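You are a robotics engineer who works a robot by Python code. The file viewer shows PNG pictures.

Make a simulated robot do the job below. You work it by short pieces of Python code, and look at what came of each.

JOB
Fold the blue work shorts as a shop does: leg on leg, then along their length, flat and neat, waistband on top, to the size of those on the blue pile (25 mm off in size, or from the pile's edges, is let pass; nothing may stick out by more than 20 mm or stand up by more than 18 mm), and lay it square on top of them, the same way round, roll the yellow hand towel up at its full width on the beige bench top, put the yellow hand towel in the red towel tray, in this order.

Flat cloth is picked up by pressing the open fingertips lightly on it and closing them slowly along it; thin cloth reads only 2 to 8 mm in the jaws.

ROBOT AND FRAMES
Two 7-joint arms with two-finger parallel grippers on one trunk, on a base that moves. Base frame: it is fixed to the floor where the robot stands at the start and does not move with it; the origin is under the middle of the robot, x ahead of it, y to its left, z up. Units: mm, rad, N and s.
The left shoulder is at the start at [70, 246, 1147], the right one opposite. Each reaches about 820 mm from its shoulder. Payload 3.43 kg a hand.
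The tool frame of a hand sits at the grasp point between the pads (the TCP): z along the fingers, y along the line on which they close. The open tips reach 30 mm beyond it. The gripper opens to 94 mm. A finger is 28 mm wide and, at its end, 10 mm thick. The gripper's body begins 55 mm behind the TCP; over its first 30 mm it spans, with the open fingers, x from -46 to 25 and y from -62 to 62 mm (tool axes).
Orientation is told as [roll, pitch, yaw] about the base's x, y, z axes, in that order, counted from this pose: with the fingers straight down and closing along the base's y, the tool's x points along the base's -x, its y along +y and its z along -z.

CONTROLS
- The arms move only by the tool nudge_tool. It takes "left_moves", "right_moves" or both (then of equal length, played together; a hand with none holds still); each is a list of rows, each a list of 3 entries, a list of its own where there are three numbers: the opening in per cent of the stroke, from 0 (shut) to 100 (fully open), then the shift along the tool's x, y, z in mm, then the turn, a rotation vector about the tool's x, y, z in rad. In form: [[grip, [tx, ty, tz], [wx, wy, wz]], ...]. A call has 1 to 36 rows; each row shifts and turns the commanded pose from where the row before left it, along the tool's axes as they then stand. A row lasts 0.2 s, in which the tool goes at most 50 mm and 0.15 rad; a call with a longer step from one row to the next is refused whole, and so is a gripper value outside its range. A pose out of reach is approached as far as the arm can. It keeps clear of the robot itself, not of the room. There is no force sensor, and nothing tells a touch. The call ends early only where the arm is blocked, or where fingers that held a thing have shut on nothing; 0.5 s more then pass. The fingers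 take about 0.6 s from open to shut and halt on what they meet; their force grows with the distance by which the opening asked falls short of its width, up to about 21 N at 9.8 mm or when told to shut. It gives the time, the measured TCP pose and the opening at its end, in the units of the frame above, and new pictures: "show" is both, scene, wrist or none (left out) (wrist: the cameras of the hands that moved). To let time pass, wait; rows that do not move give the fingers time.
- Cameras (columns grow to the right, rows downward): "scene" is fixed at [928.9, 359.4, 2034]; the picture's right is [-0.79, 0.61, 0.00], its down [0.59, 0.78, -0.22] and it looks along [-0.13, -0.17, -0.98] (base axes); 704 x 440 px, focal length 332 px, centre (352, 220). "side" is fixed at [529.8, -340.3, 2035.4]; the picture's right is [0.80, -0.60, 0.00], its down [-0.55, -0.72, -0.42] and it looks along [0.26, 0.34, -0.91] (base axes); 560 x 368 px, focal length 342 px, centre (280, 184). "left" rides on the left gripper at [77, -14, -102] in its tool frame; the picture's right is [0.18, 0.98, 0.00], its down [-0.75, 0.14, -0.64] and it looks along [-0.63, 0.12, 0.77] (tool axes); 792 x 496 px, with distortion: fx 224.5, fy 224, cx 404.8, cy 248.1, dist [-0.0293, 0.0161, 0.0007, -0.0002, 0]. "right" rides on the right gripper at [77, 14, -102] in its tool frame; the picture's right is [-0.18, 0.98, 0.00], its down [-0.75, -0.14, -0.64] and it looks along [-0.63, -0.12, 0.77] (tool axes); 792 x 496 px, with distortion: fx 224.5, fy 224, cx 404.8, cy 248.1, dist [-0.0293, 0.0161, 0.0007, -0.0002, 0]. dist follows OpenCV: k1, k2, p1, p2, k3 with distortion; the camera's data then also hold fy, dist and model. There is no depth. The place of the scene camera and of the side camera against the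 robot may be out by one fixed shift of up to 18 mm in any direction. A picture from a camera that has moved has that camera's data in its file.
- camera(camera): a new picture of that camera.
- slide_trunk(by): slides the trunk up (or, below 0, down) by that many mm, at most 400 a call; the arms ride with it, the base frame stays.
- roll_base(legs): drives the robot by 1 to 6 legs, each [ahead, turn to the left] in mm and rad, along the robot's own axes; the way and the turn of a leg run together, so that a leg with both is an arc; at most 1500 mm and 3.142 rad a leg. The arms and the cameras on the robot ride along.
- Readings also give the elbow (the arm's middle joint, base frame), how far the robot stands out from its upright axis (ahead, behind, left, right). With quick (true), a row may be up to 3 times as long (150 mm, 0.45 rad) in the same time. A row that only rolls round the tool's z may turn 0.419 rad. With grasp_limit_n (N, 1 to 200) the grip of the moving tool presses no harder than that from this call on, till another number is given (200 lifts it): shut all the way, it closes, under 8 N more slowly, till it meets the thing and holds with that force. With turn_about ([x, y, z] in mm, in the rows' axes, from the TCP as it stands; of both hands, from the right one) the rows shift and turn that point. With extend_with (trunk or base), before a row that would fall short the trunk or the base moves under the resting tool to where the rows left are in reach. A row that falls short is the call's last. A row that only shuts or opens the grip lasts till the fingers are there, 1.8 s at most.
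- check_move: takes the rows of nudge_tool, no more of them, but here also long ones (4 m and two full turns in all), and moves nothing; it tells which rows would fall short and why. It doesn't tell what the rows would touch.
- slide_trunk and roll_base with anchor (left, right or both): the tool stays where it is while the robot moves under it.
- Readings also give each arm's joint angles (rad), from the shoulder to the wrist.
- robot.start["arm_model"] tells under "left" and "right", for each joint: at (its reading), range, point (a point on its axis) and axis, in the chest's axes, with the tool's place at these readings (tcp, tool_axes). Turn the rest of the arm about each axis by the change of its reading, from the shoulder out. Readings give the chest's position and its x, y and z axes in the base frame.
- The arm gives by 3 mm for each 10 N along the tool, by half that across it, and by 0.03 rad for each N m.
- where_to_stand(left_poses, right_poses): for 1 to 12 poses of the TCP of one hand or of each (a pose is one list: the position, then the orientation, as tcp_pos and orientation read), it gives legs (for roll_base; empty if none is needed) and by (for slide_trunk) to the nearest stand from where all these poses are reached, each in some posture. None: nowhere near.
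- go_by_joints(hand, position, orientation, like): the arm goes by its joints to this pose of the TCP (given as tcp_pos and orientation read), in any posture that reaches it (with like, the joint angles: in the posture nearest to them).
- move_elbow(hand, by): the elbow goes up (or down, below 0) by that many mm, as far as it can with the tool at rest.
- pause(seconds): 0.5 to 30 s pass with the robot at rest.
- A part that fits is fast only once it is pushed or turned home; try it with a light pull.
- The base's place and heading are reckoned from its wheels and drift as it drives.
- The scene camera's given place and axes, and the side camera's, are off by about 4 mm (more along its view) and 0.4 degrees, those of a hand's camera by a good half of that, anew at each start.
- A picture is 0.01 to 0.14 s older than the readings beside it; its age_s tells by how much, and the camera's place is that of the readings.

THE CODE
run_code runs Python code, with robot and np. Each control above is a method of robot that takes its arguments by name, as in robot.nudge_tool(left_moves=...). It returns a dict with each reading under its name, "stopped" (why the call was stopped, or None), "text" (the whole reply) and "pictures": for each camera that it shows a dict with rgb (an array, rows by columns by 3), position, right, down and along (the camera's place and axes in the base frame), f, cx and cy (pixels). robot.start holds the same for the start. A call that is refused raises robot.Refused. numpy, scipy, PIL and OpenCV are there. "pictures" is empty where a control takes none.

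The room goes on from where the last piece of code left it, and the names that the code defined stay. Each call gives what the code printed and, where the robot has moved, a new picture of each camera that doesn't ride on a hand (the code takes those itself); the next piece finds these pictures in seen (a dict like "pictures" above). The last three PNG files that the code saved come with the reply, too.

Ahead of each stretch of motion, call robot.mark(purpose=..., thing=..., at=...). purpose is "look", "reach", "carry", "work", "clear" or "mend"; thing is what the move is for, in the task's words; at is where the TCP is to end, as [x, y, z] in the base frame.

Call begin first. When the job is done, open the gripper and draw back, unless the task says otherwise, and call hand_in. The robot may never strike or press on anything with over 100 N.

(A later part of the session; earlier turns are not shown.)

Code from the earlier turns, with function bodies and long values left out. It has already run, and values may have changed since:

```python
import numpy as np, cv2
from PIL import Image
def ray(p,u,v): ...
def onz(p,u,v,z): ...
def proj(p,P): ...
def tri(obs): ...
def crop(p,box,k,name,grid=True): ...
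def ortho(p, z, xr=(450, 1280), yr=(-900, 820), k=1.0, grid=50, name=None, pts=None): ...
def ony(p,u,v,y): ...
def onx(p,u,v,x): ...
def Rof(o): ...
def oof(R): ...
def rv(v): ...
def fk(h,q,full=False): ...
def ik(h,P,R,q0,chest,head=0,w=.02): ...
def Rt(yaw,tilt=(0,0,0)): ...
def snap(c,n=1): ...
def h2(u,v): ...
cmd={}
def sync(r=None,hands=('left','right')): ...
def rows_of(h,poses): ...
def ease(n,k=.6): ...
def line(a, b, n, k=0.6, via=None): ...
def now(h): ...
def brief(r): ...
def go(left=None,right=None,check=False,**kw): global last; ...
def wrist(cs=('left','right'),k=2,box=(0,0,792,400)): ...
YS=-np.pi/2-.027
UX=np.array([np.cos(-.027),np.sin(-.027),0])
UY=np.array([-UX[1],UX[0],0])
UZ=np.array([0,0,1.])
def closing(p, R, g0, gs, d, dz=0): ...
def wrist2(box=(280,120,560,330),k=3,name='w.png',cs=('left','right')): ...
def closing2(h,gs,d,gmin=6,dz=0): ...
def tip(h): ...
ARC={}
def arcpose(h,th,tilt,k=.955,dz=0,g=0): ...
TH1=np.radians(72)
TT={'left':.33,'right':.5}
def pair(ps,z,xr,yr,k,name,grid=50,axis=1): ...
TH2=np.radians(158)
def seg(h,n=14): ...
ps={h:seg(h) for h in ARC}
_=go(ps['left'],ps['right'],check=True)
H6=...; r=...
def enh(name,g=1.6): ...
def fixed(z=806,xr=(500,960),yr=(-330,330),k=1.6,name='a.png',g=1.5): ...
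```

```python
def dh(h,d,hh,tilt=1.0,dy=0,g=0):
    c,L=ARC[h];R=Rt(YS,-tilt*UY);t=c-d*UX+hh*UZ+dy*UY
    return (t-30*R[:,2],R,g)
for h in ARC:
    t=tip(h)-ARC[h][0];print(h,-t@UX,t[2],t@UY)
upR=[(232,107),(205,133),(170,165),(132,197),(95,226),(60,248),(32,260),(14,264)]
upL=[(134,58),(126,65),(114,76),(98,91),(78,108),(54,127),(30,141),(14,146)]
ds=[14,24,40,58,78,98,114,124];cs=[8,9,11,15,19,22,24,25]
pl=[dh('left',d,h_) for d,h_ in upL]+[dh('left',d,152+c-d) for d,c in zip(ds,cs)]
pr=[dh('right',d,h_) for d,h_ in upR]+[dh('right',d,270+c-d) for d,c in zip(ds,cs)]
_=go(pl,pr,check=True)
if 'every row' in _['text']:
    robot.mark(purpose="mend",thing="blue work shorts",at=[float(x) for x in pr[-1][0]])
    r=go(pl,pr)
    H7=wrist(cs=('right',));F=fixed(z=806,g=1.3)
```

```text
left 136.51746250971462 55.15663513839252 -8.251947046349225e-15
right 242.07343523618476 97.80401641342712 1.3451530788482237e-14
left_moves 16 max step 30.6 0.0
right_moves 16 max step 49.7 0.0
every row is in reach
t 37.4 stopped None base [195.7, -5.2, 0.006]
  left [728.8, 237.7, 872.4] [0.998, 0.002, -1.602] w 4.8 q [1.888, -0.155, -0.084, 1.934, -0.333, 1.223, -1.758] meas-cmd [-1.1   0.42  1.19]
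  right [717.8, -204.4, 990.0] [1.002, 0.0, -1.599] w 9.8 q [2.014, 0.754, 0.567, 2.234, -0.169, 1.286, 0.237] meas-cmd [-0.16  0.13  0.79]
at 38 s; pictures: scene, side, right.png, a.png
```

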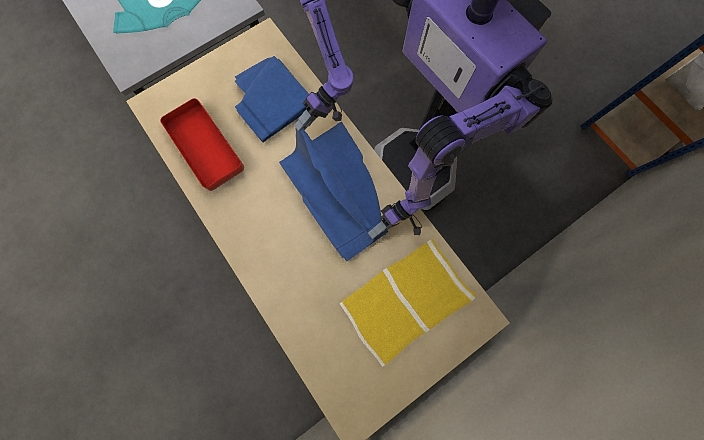

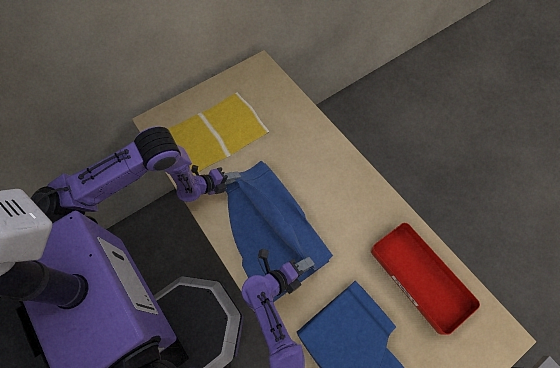

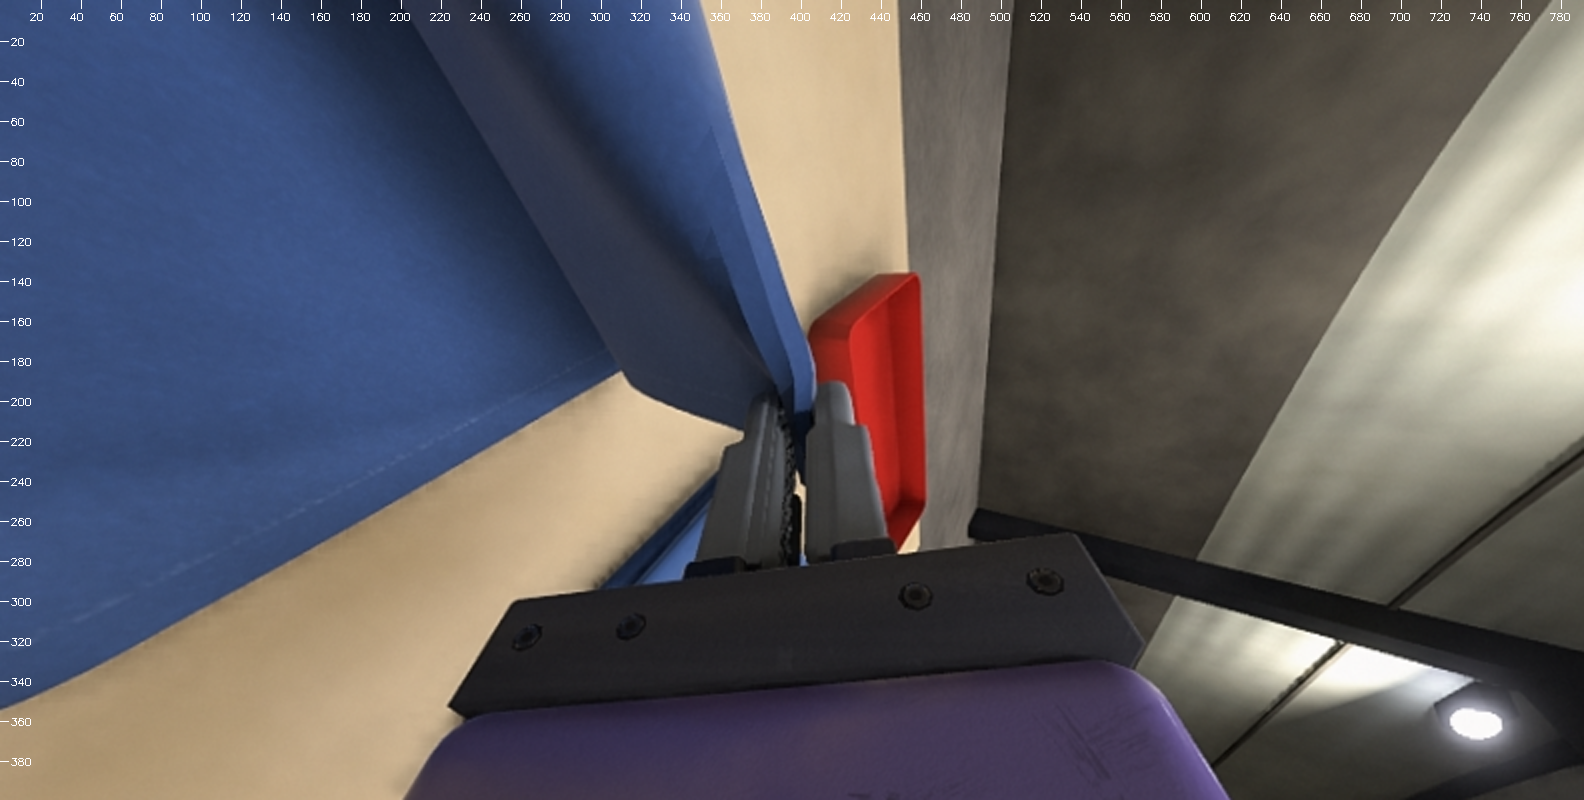

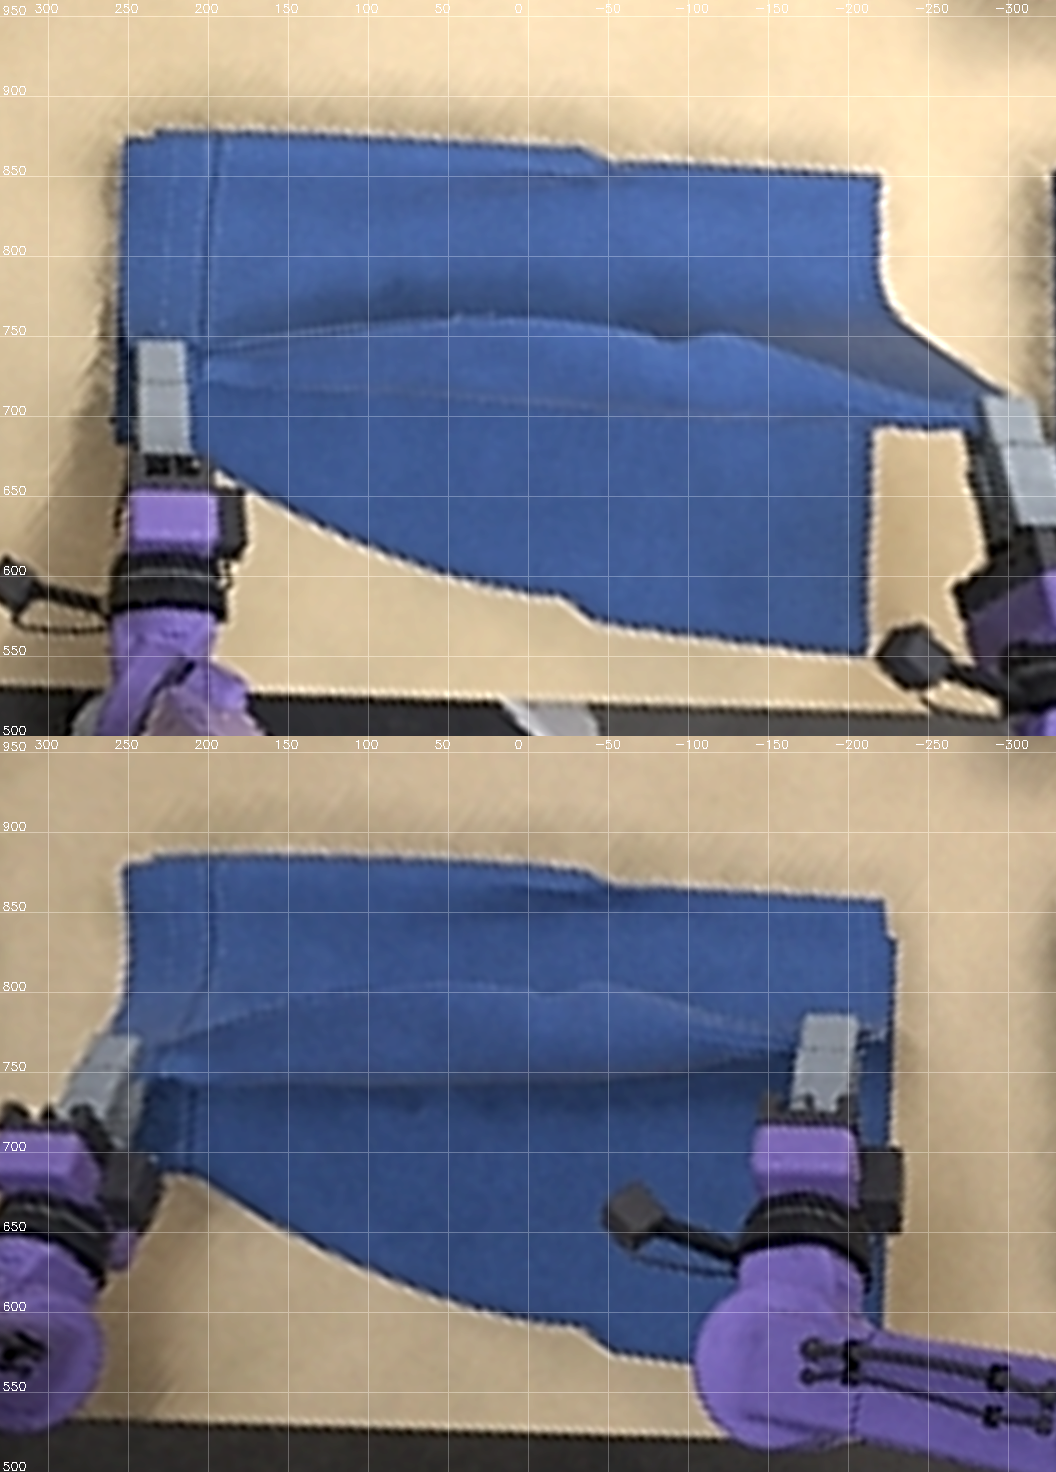

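```python
RR=[(136,163,-1),(160,144,-4),(187,120,-7),(213,94,-8),(236,68,-7),(253,44,-5),(262,26,-3),(265,17,-3)]
LL=[(128,50,0),(134,44,0),(139,38,0),(143,32,0),(146,27,0),(148,22,0),(150,19,0),(150,17,0)]
pl=[dh('left',d,h_,dy=y) for d,h_,y in LL];pr=[dh('right',d,h_,dy=y) for d,h_,y in RR]
_=go(pl,pr,check=True)
if 'every row' in _['text']:
    robot.mark(purpose="work",thing="blue work shorts",at=[float(x) for x in pr[-1][0]])
    r=go(pl,pr)
    H7=wrist2(box=(200,60,520,330),k=2.5);F=fixed(z=806,g=1.3)
```

```text
left_moves 8 max step 8.5 0.0
right_moves 8 max step 36.8 0.0
every row is in reach
t 40.1 stopped None base [195.7, -5.2, 0.006]
  left [703.4, 238.5, 836.5] [0.998, 0.002, -1.602] w 4.8 q [1.765, -0.164, -0.094, 1.906, -0.351, 1.335, -1.796] meas-cmd [-0.5   0.52  1.29]
  right [577.1, -203.5, 836.1] [1.002, 0.0, -1.599] w 9.8 q [1.482, 0.534, 0.419, 2.176, -0.789, 1.845, 0.386] meas-cmd [0.17 0.22 0.89]
at 40 s; pictures: scene, side, w.png, a.png
```

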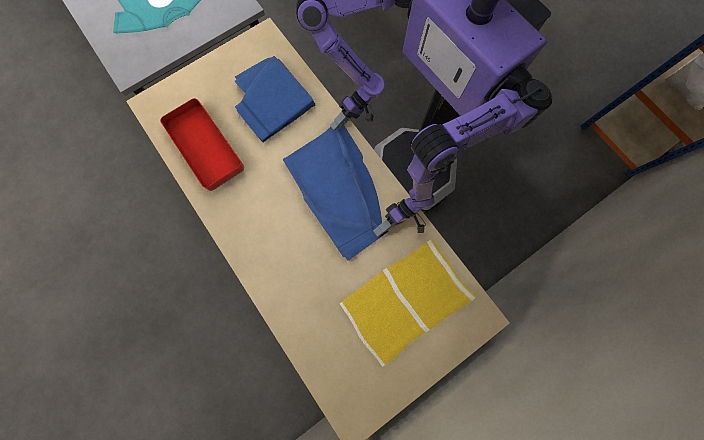

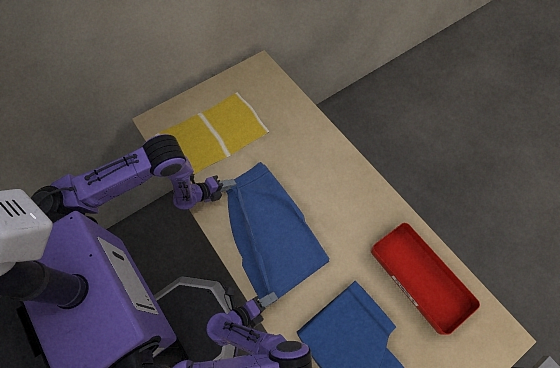

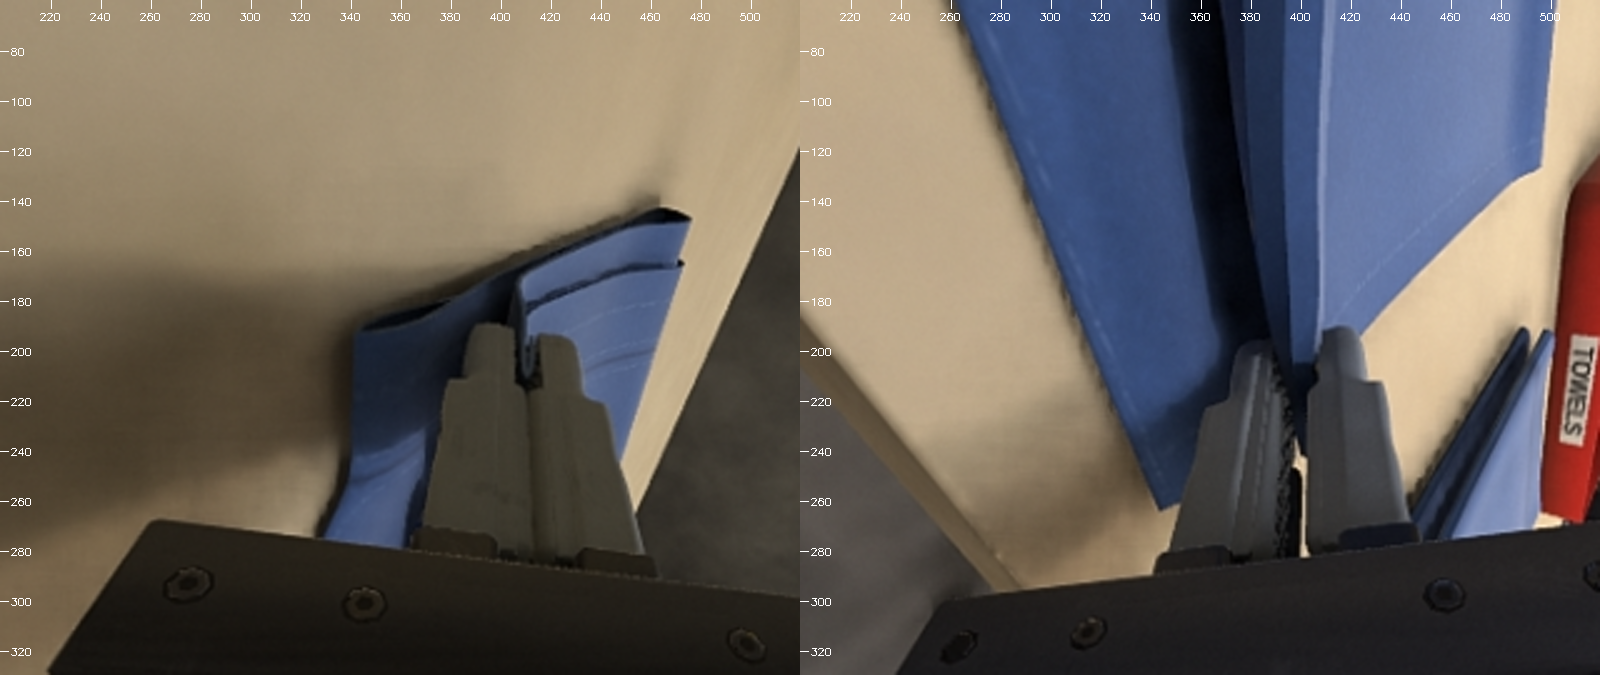

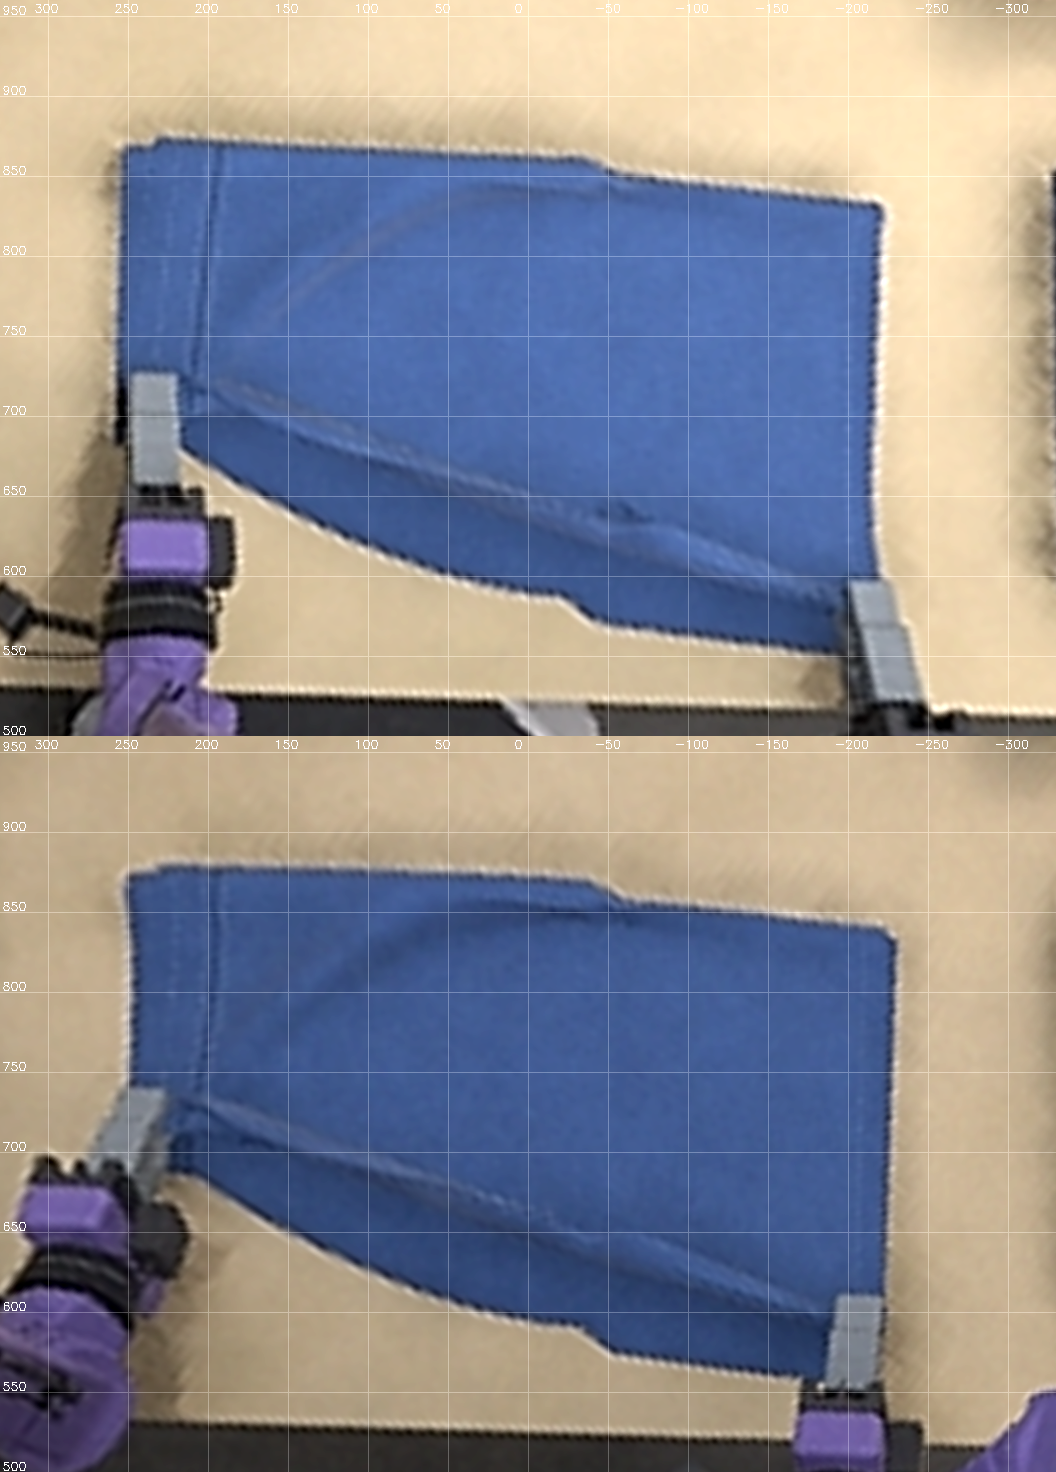

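```python
def release(h,gs,gnow,low):
    # open while the finger on side 'low' (unit vector) stays put
    p,R,_=now(h);return [(p-low*(g*.94-gnow)/2,R,g) for g in gs]
out={}
for h,w in(('left',5),('right',10)):
    R=cmd[h][1];low=R[:,1]*(-1 if R[2,1]>0 else 1)
    ps=release(h,[20,38,56],w,low);p=ps[-1][0]
    ps+=[(p-UX*a+UZ*b,R,56) for a,b in((10,0),(28,2),(48,6),(66,16),(78,32))]
    out[h]=ps
_=go(out['left'],out['right'],check=True)
if 'every row' in _['text']:
    robot.mark(purpose="clear",thing="blue work shorts",at=[float(x) for x in out['right'][-1][0]])
    r=go(out['left'],out['right'])
    H8=wrist2(box=(160,0,600,300),k=2);F=fixed(z=806,g=1.3)
```

```text
left_moves 8 max step 20.6 0.0
right_moves 8 max step 20.6 0.0
every row is in reach
t 42.7 stopped None base [195.7, -5.2, 0.006]
  left [638.5, 240.7, 888.4] [1.0, 0.0, -1.601] w 52.3 q [1.918, -0.162, -0.061, 2.231, -0.436, 1.56, -1.89] meas-cmd [-0.3   0.96  1.15]
  right [511.0, -201.3, 887.1] [0.995, 0.0, -1.599] w 52.1 q [1.538, 0.492, 0.335, 2.44, -0.97, 2.199, 0.227] meas-cmd [0.52 0.63 1.95]
at 43 s; pictures: scene, side, w.png, a.png
```

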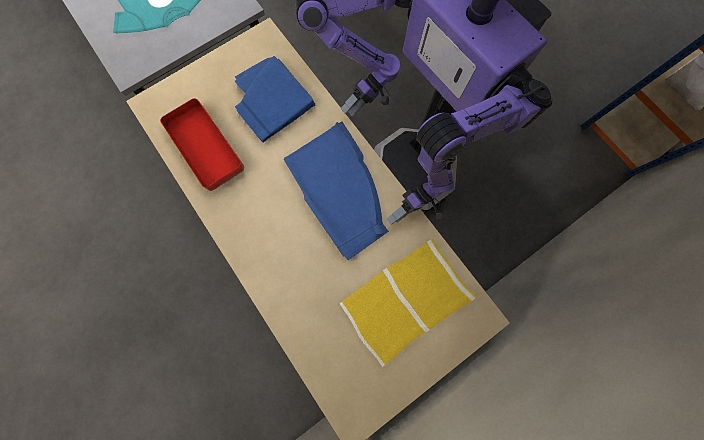

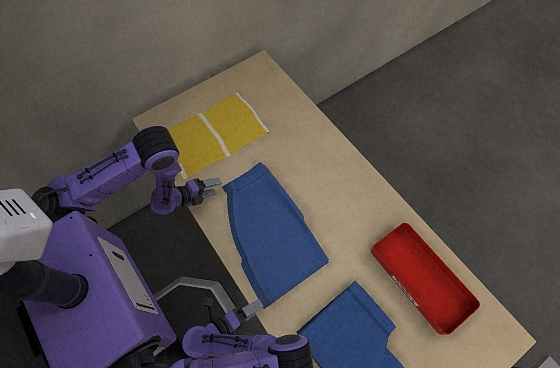

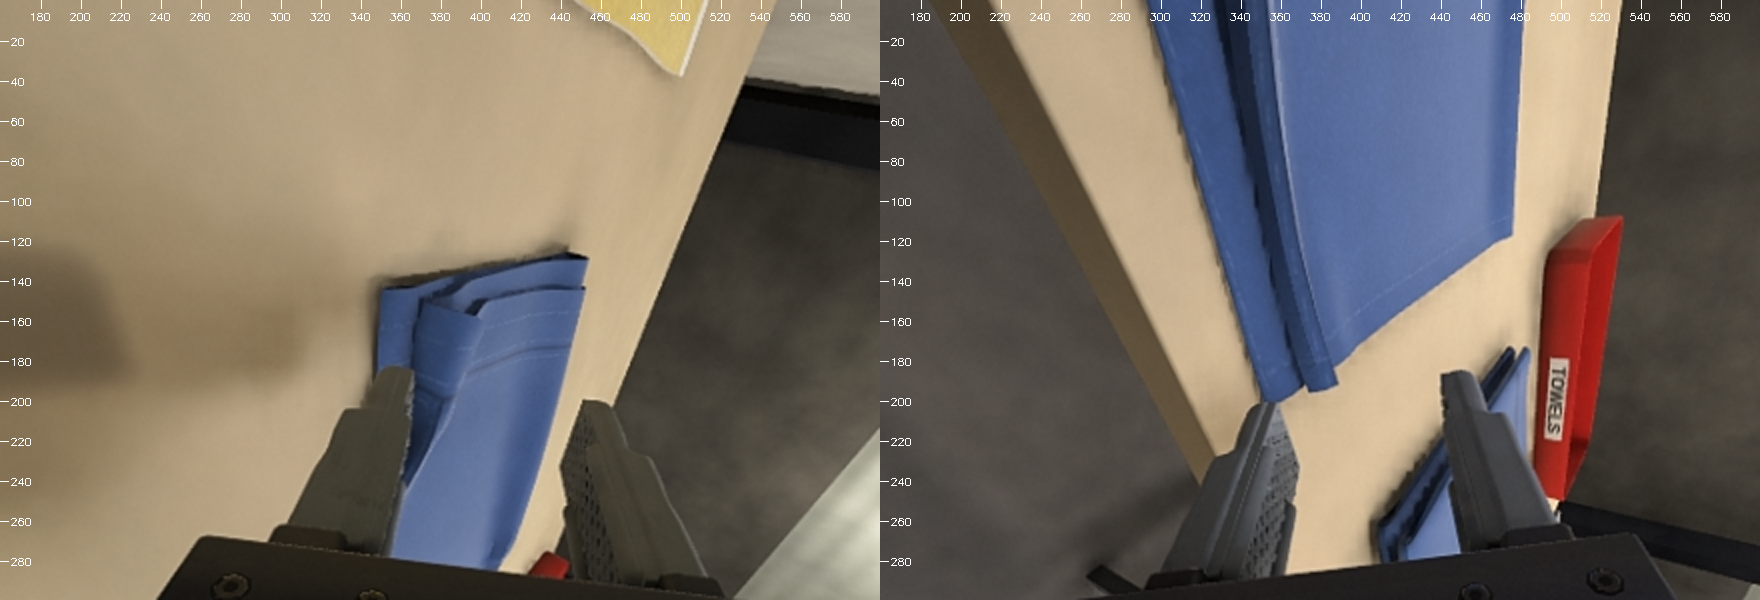

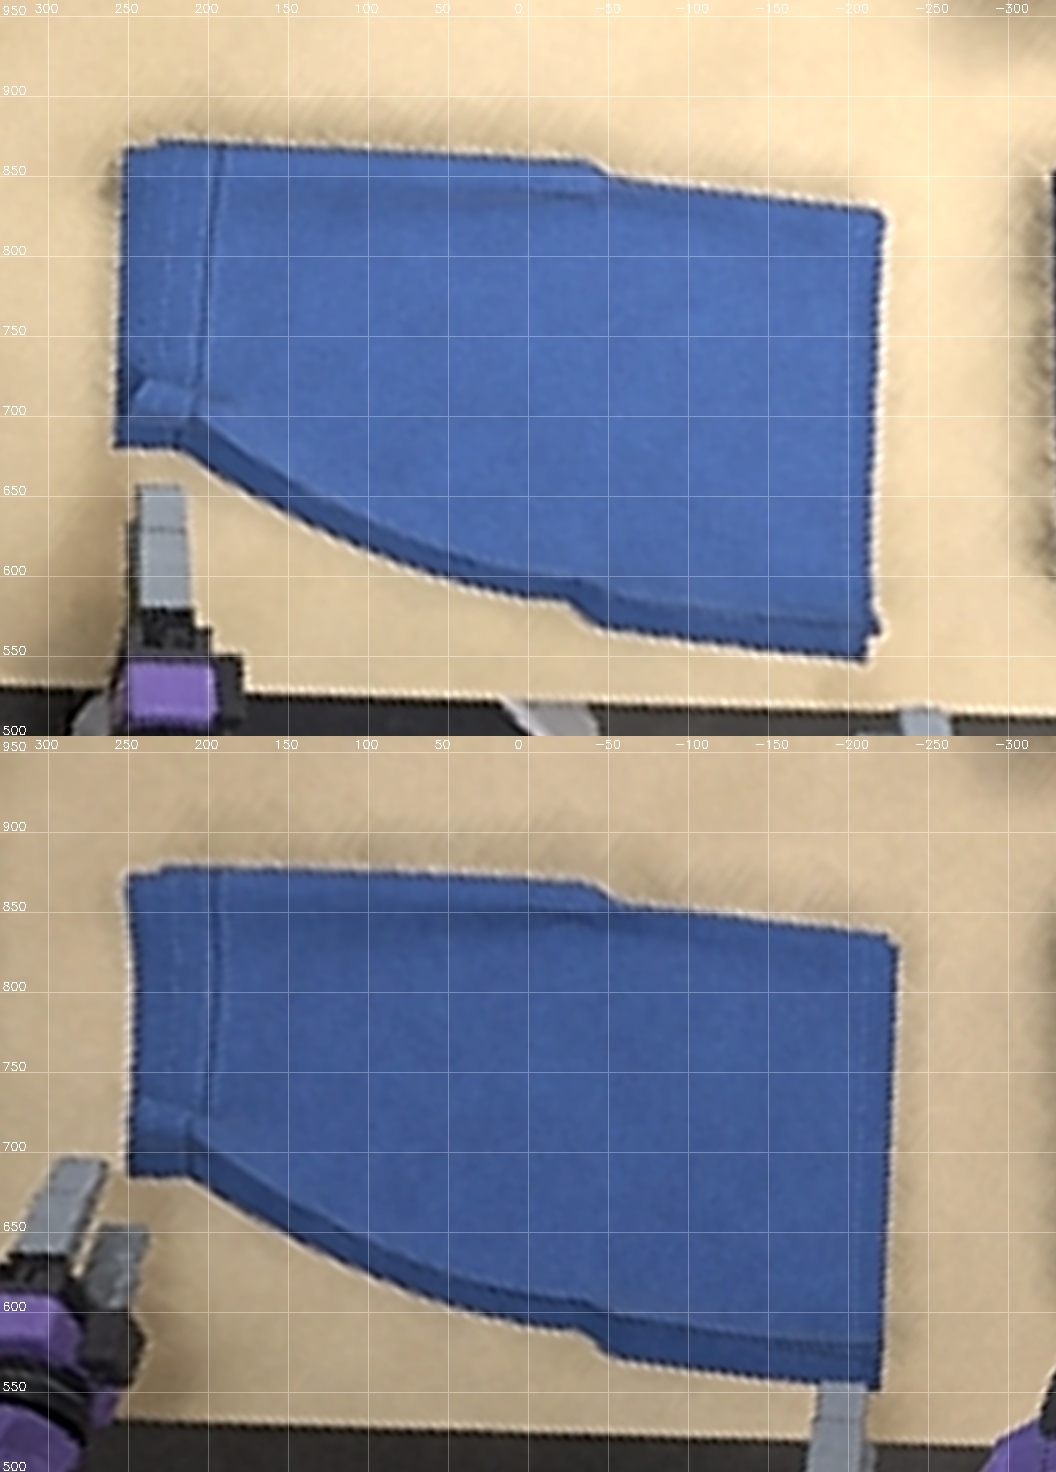

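```python
H8={c:snap(c,5) for c in('left','right')}
crop(H8['left'],(325,110,475,260),8,'a.png');enh('a.png',1.5)
crop(H8['right'],(270,0,500,230),5,'b.png');enh('b.png',1.3)
pair([F['scene'],F['side']],808,(640,780),(120,290),4,'c.png',grid=20,axis=1);enh('c.png',1.7)
```

```text
at 43 s; pictures: a.png, b.png, c.png
```

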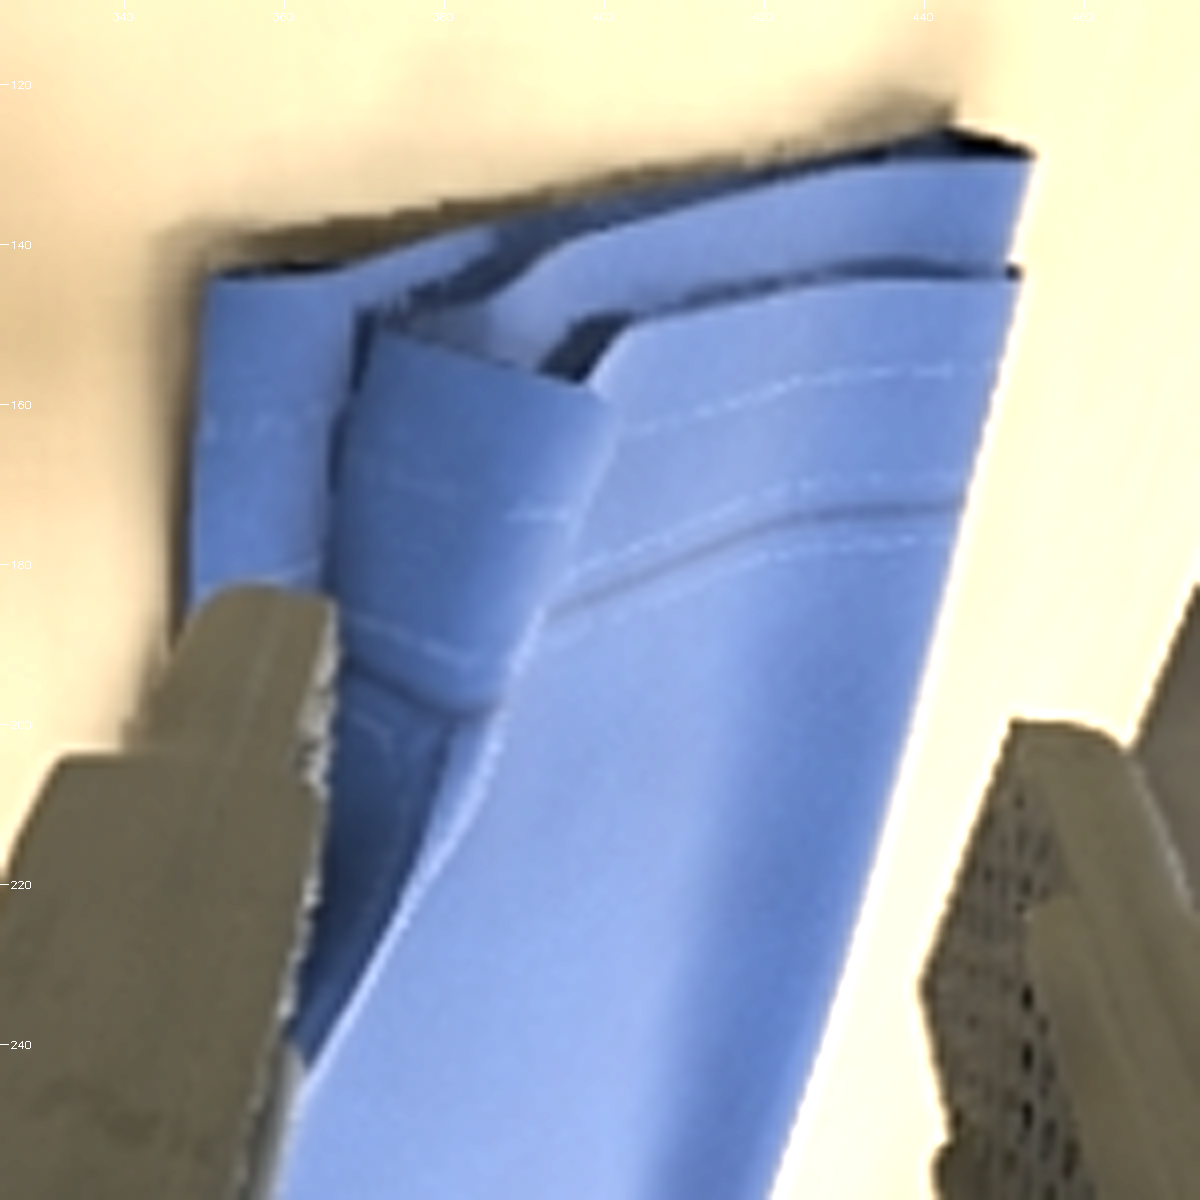

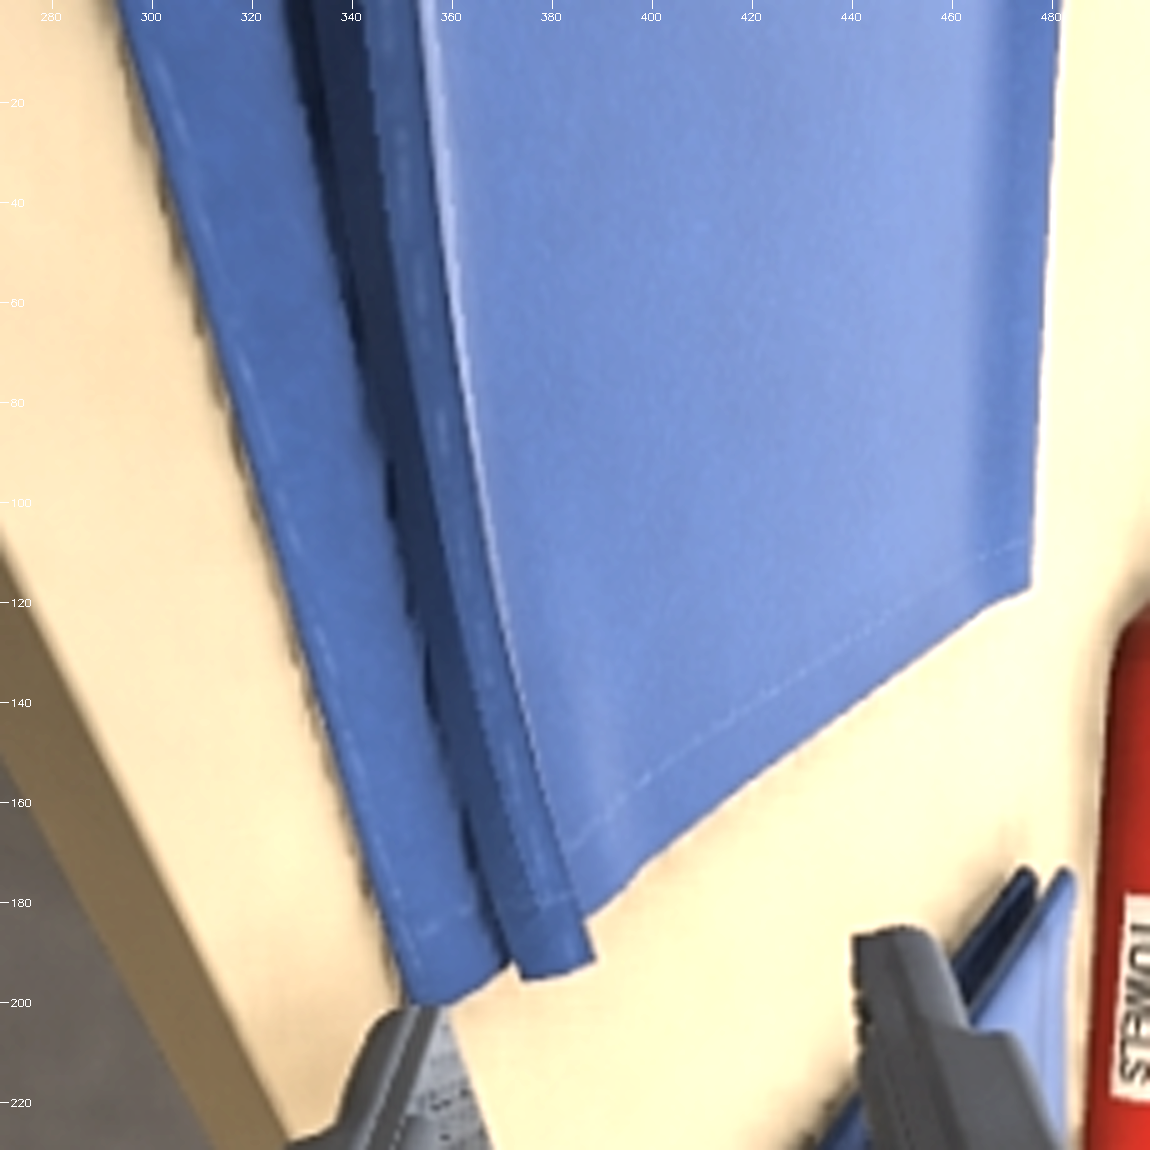

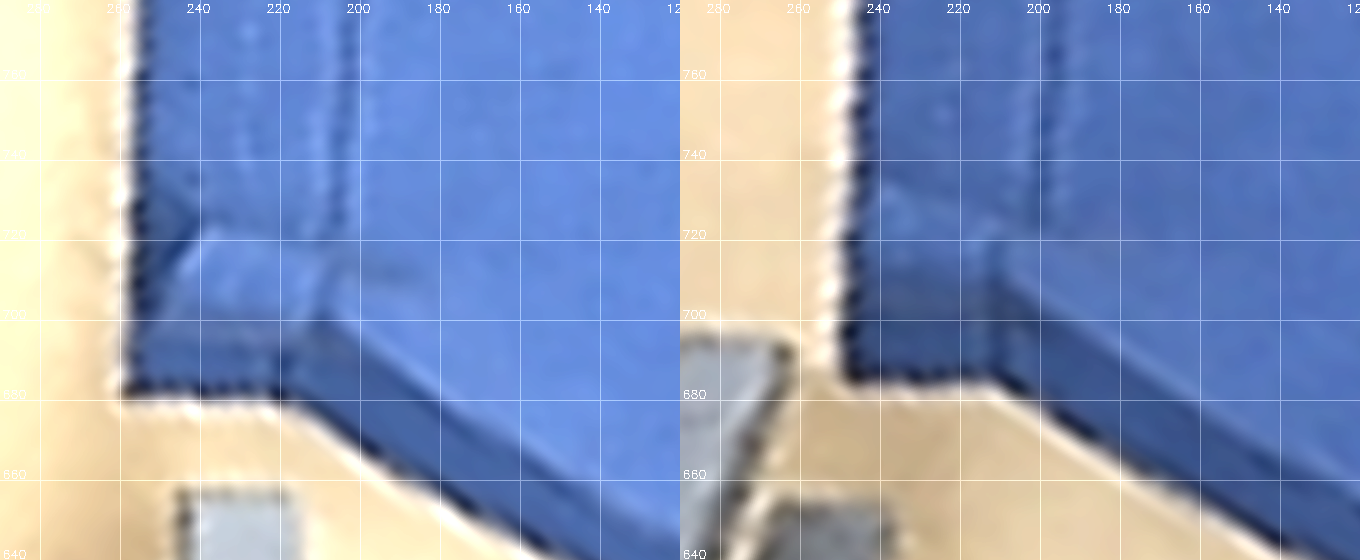

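```python
# offsets of the fixed cameras against the hand cameras, from the start features (present odometry frame)
feat={'seam':(878,212.5,802),'crotch':(873,-38.5,802),'inner near':(834.5,-225,802)}
def shifted(p,d):
    q=dict(p);q['position']=np.array(p['position'])+np.array(d);return q
def viao(p,x,y,z):
    u,v=proj(p,[x,y,z]);return float(u),float(v)
SC=shifted(F['scene'],[5,1,0]);SD=shifted(F['side'],[-3,5,0])
print('waist lip top',tri([(H8['left'],398,158),(SC,*viao(F['scene'],724,238,808)),(SD,*viao(F['side'],734,240,808))]))
print('waist crease',tri([(H8['left'],372,150),(SC,*viao(F['scene'],696,249,808))]))
print('waist low corner',tri([(H8['left'],350.5,143.5),(SC,*viao(F['scene'],680,258,808)),(SD,*viao(F['side'],683,249,808))]))
print('fold top',tri([(H8['left'],453.5,128.5),(SC,*viao(F['scene'],868,253,806)),(SD,*viao(F['side'],874,251,806))]))
for n,uv in (('lip top',(388.5,191)),('lip mid',(374.5,195.5)),('lip foot',(372,191)),('low corner',(353,201))):
    print(n,[ony(H8['right'],*uv,y) for y in (-213,-217)])
for n,uv in (('lip top',(398,158)),('crease',(372,150)),('valley',(403,150)),('outer',(430,144)),('fold in',(453.5,128.5)),('fold bottom',(443,125.5)),('low',(350.5,143.5))):
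    print(n,[ony(H8['left'],*uv,y) for y in (240,256)])
```

```text
waist lip top (array([730.98, 241.95, 818.07]), [3.7, 2.0, 2.2])
waist crease (array([702.41, 252.77, 810.47]), [2.7, 2.7])
waist low corner (array([683.27, 259.08, 801.49]), [3.0, 0.8, 3.0])
fold top (array([871.74, 254.48, 812.96]), [1.9, 1.7, 3.0])
lip top [array([ 573.79, -213.  ,  825.31]), array([ 579.93, -217.  ,  819.59])]
lip mid [array([ 563.84, -213.  ,  816.56]), array([ 569.54, -217.  ,  810.46])]
lip foot [array([ 570.39, -213.  ,  808.19]), array([ 576.38, -217.  ,  801.71])]
low corner [array([ 550.77, -213.  ,  801.38]), array([ 555.89, -217.  ,  794.6 ])]
lip top [array([745.35, 240.  , 811.04]), array([706.43, 256.  , 834.73])]
crease [array([739.21, 240.  , 782.03]), array([701.49, 256.  , 811.41])]
valley [array([771.26, 240.  , 800.18]), array([727.26, 256.  , 826.  ])]
outer [array([825.16, 240.  , 806.49]), array([770.57, 256.  , 831.07])]
fold in [array([949.69, 240.  , 786.47]), array([870.65, 256.  , 814.98])]
fold bottom [array([946.52, 240.  , 767.81]), array([868.1 , 256.  , 799.98])]
low [array([733.72, 240.  , 757.16]), array([697.09, 256.  , 791.42])]
at 43 s; pictures: none, as the robot has not moved
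```

```python
def low(x,y,z,tilt,yaw=None,g=0):
    # pose from the place of the lowest fingertip corner (shut fingers, tilted forward)
    R=Rt(YS,-tilt*UY);t=np.array([x,y,z])+10*np.cos(tilt)*UX+10*np.sin(tilt)*UZ
    return (t-30*R[:,2],R,g)
T=.72
pl=line(now('left'),low(752,231,812,T),8,via=[[700,236,895],[745,231,880]])+[low(x,231+(752-x)*.03,z,T) for x,z in((748,809.5),(740,809),(731,809),(722,809),(714,809))]
pr=line(now('right'),low(604,-199,812,T),8,via=[[560,-200,895],[598,-199,880]])+[low(x,-199+(604-x)*.03,z,T) for x,z in((600,809.5),(593,809),(586,809),(579,809),(572,809))]
for ps in(pl,pr):
    for i in range(8): ps[i]=(ps[i][0],ps[i][1],max(0,56-14*(i+1)))
print(np.array([p[0]+30*p[1][:,2] for p in pl[:8]]))
_=go(pl,pr,check=True)
if 'every row' in _['text']:
    robot.mark(purpose="mend",thing="blue work shorts",at=[float(x) for x in pr[-1][0]])
    r=go(pl,pr)
    H8=wrist2(box=(290,80,510,290),k=4);enh('w.png',1.3);F=fixed(z=806,g=1.3)
```

```text
[[676.8  238.24 871.86]
 [695.7  236.89 871.69]
 [717.2  235.17 868.83]
 [736.92 233.4  862.1 ]
 [751.17 231.96 851.62]
 [758.54 231.1  839.04]
 [760.33 230.79 827.11]
 [759.52 230.8  818.59]]
left_moves 13 max step 22.4 0.046
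right_moves 13 max step 18.3 0.046
every row is in reach
t 45.6 stopped None base [195.7, -5.2, 0.006]
  left [701.3, 232.9, 839.8] [0.724, 0.0, -1.601] w 0.0 q [1.916, -0.045, -0.005, 1.932, -0.243, 0.862, -1.768] meas-cmd [-0.44  0.43  1.65]
  right [559.7, -197.8, 838.9] [0.723, 0.002, -1.602] w 0.0 q [1.587, 0.648, 0.482, 2.281, -0.419, 1.51, 0.367] meas-cmd [-0.04 -0.09  0.75]
at 46 s; pictures: scene, side, w.png, a.png
```

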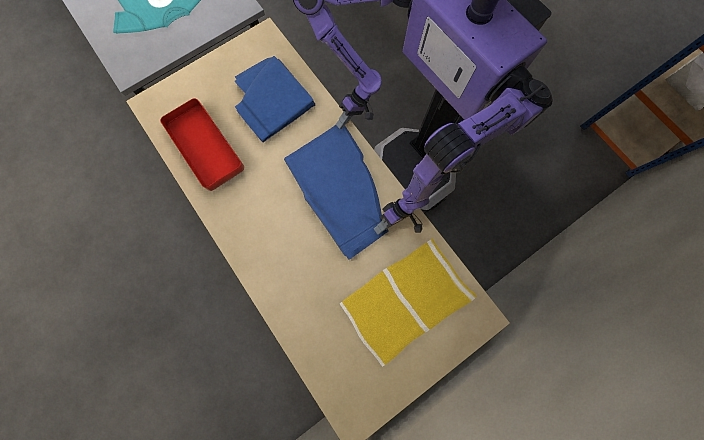

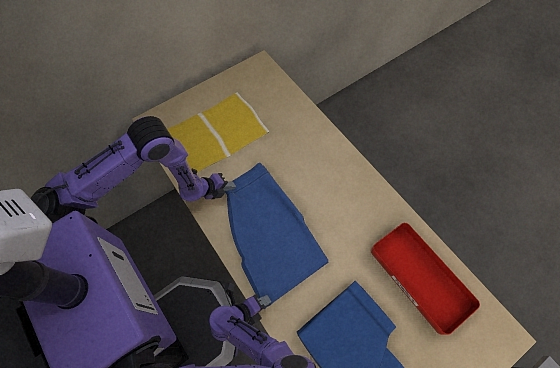

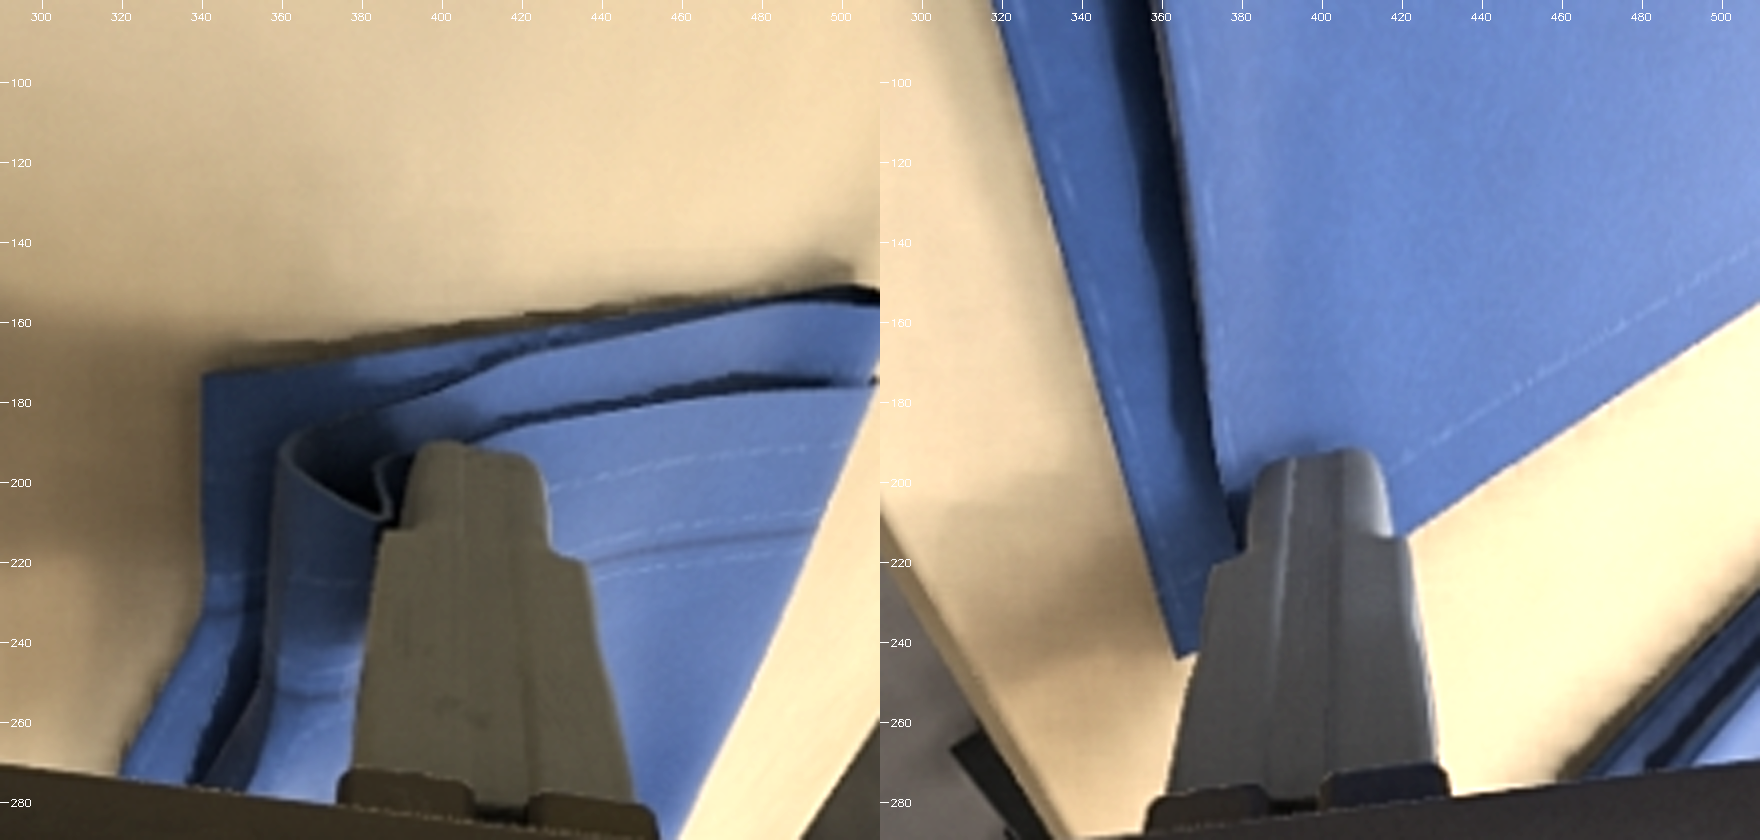

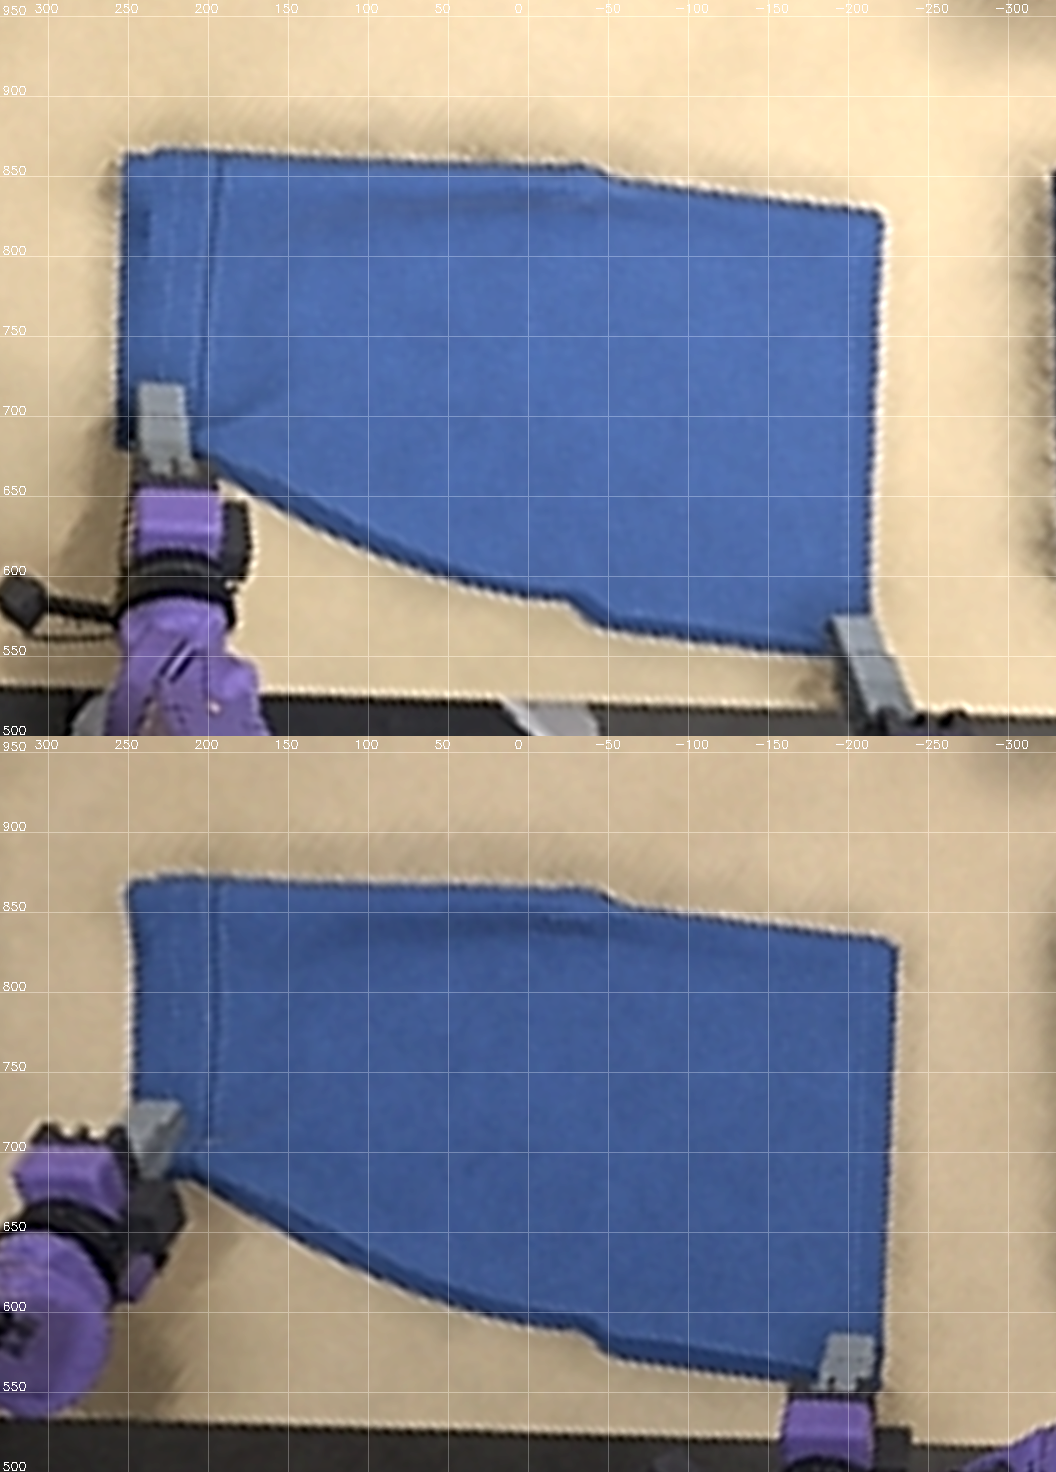

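```python
pl=[low(714,232,z,t) for z,t in((806,.72),(804.5,.82),(804,.94),(804,1.04),(804,1.1),(804,1.1))]+[low(712,232,z,t) for z,t in((814,1.1),(832,1.05),(852,1.0))]
pr=[low(572,-198,z,t) for z,t in((806.5,.72),(805,.82),(804.5,.94),(804.5,1.04),(804.5,1.1),(804.5,1.1))]+[low(571,-198,z,t) for z,t in((814,1.1),(832,1.05),(852,1.0))]
_=go(pl,pr,check=True)
if 'every row' in _['text']:
    robot.mark(purpose="mend",thing="blue work shorts",at=[float(x) for x in pr[4][0]])
    r=go(pl[:6],pr[:6])
    H8=wrist2(box=(290,80,510,290),k=4,name='b.png');enh('b.png',1.3)
    r=go(pl[6:],pr[6:])
    H9=wrist2(box=(250,60,490,290),k=3.5);enh('w.png',1.3);F=fixed(z=806,g=1.3)
```

```text
left_moves 9 max step 21.1 0.12
right_moves 9 max step 21.1 0.12
every row is in reach
t 47.3 stopped None base [195.7, -5.2, 0.006]
  left [691.6, 233.3, 828.4] [1.101, -0.004, -1.601] w 0.0 q [1.67, -0.169, -0.089, 1.878, -0.389, 1.546, -1.89] meas-cmd [-0.21  0.7   1.88]
  right [549.9, -197.0, 827.8] [1.103, 0.0, -1.6] w 0.0 q [1.37, 0.414, 0.382, 2.135, -0.983, 2.145, 0.314] meas-cmd [0.09 0.4  0.78]
t 48.5 stopped None base [195.7, -5.2, 0.006]
  left [691.2, 232.9, 877.6] [1.0, 0.002, -1.599] w 0.0 q [1.909, -0.133, -0.042, 2.061, -0.36, 1.356, -1.854] meas-cmd [-0.97  0.36  0.98]
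  right [551.3, -197.0, 877.4] [1.0, 0.0, -1.599] w 0.0 q [1.567, 0.538, 0.396, 2.351, -0.826, 1.99, 0.295] meas-cmd [0.13 0.46 0.78]
at 48 s; pictures: scene, side, b.png, w.png, a.png
```

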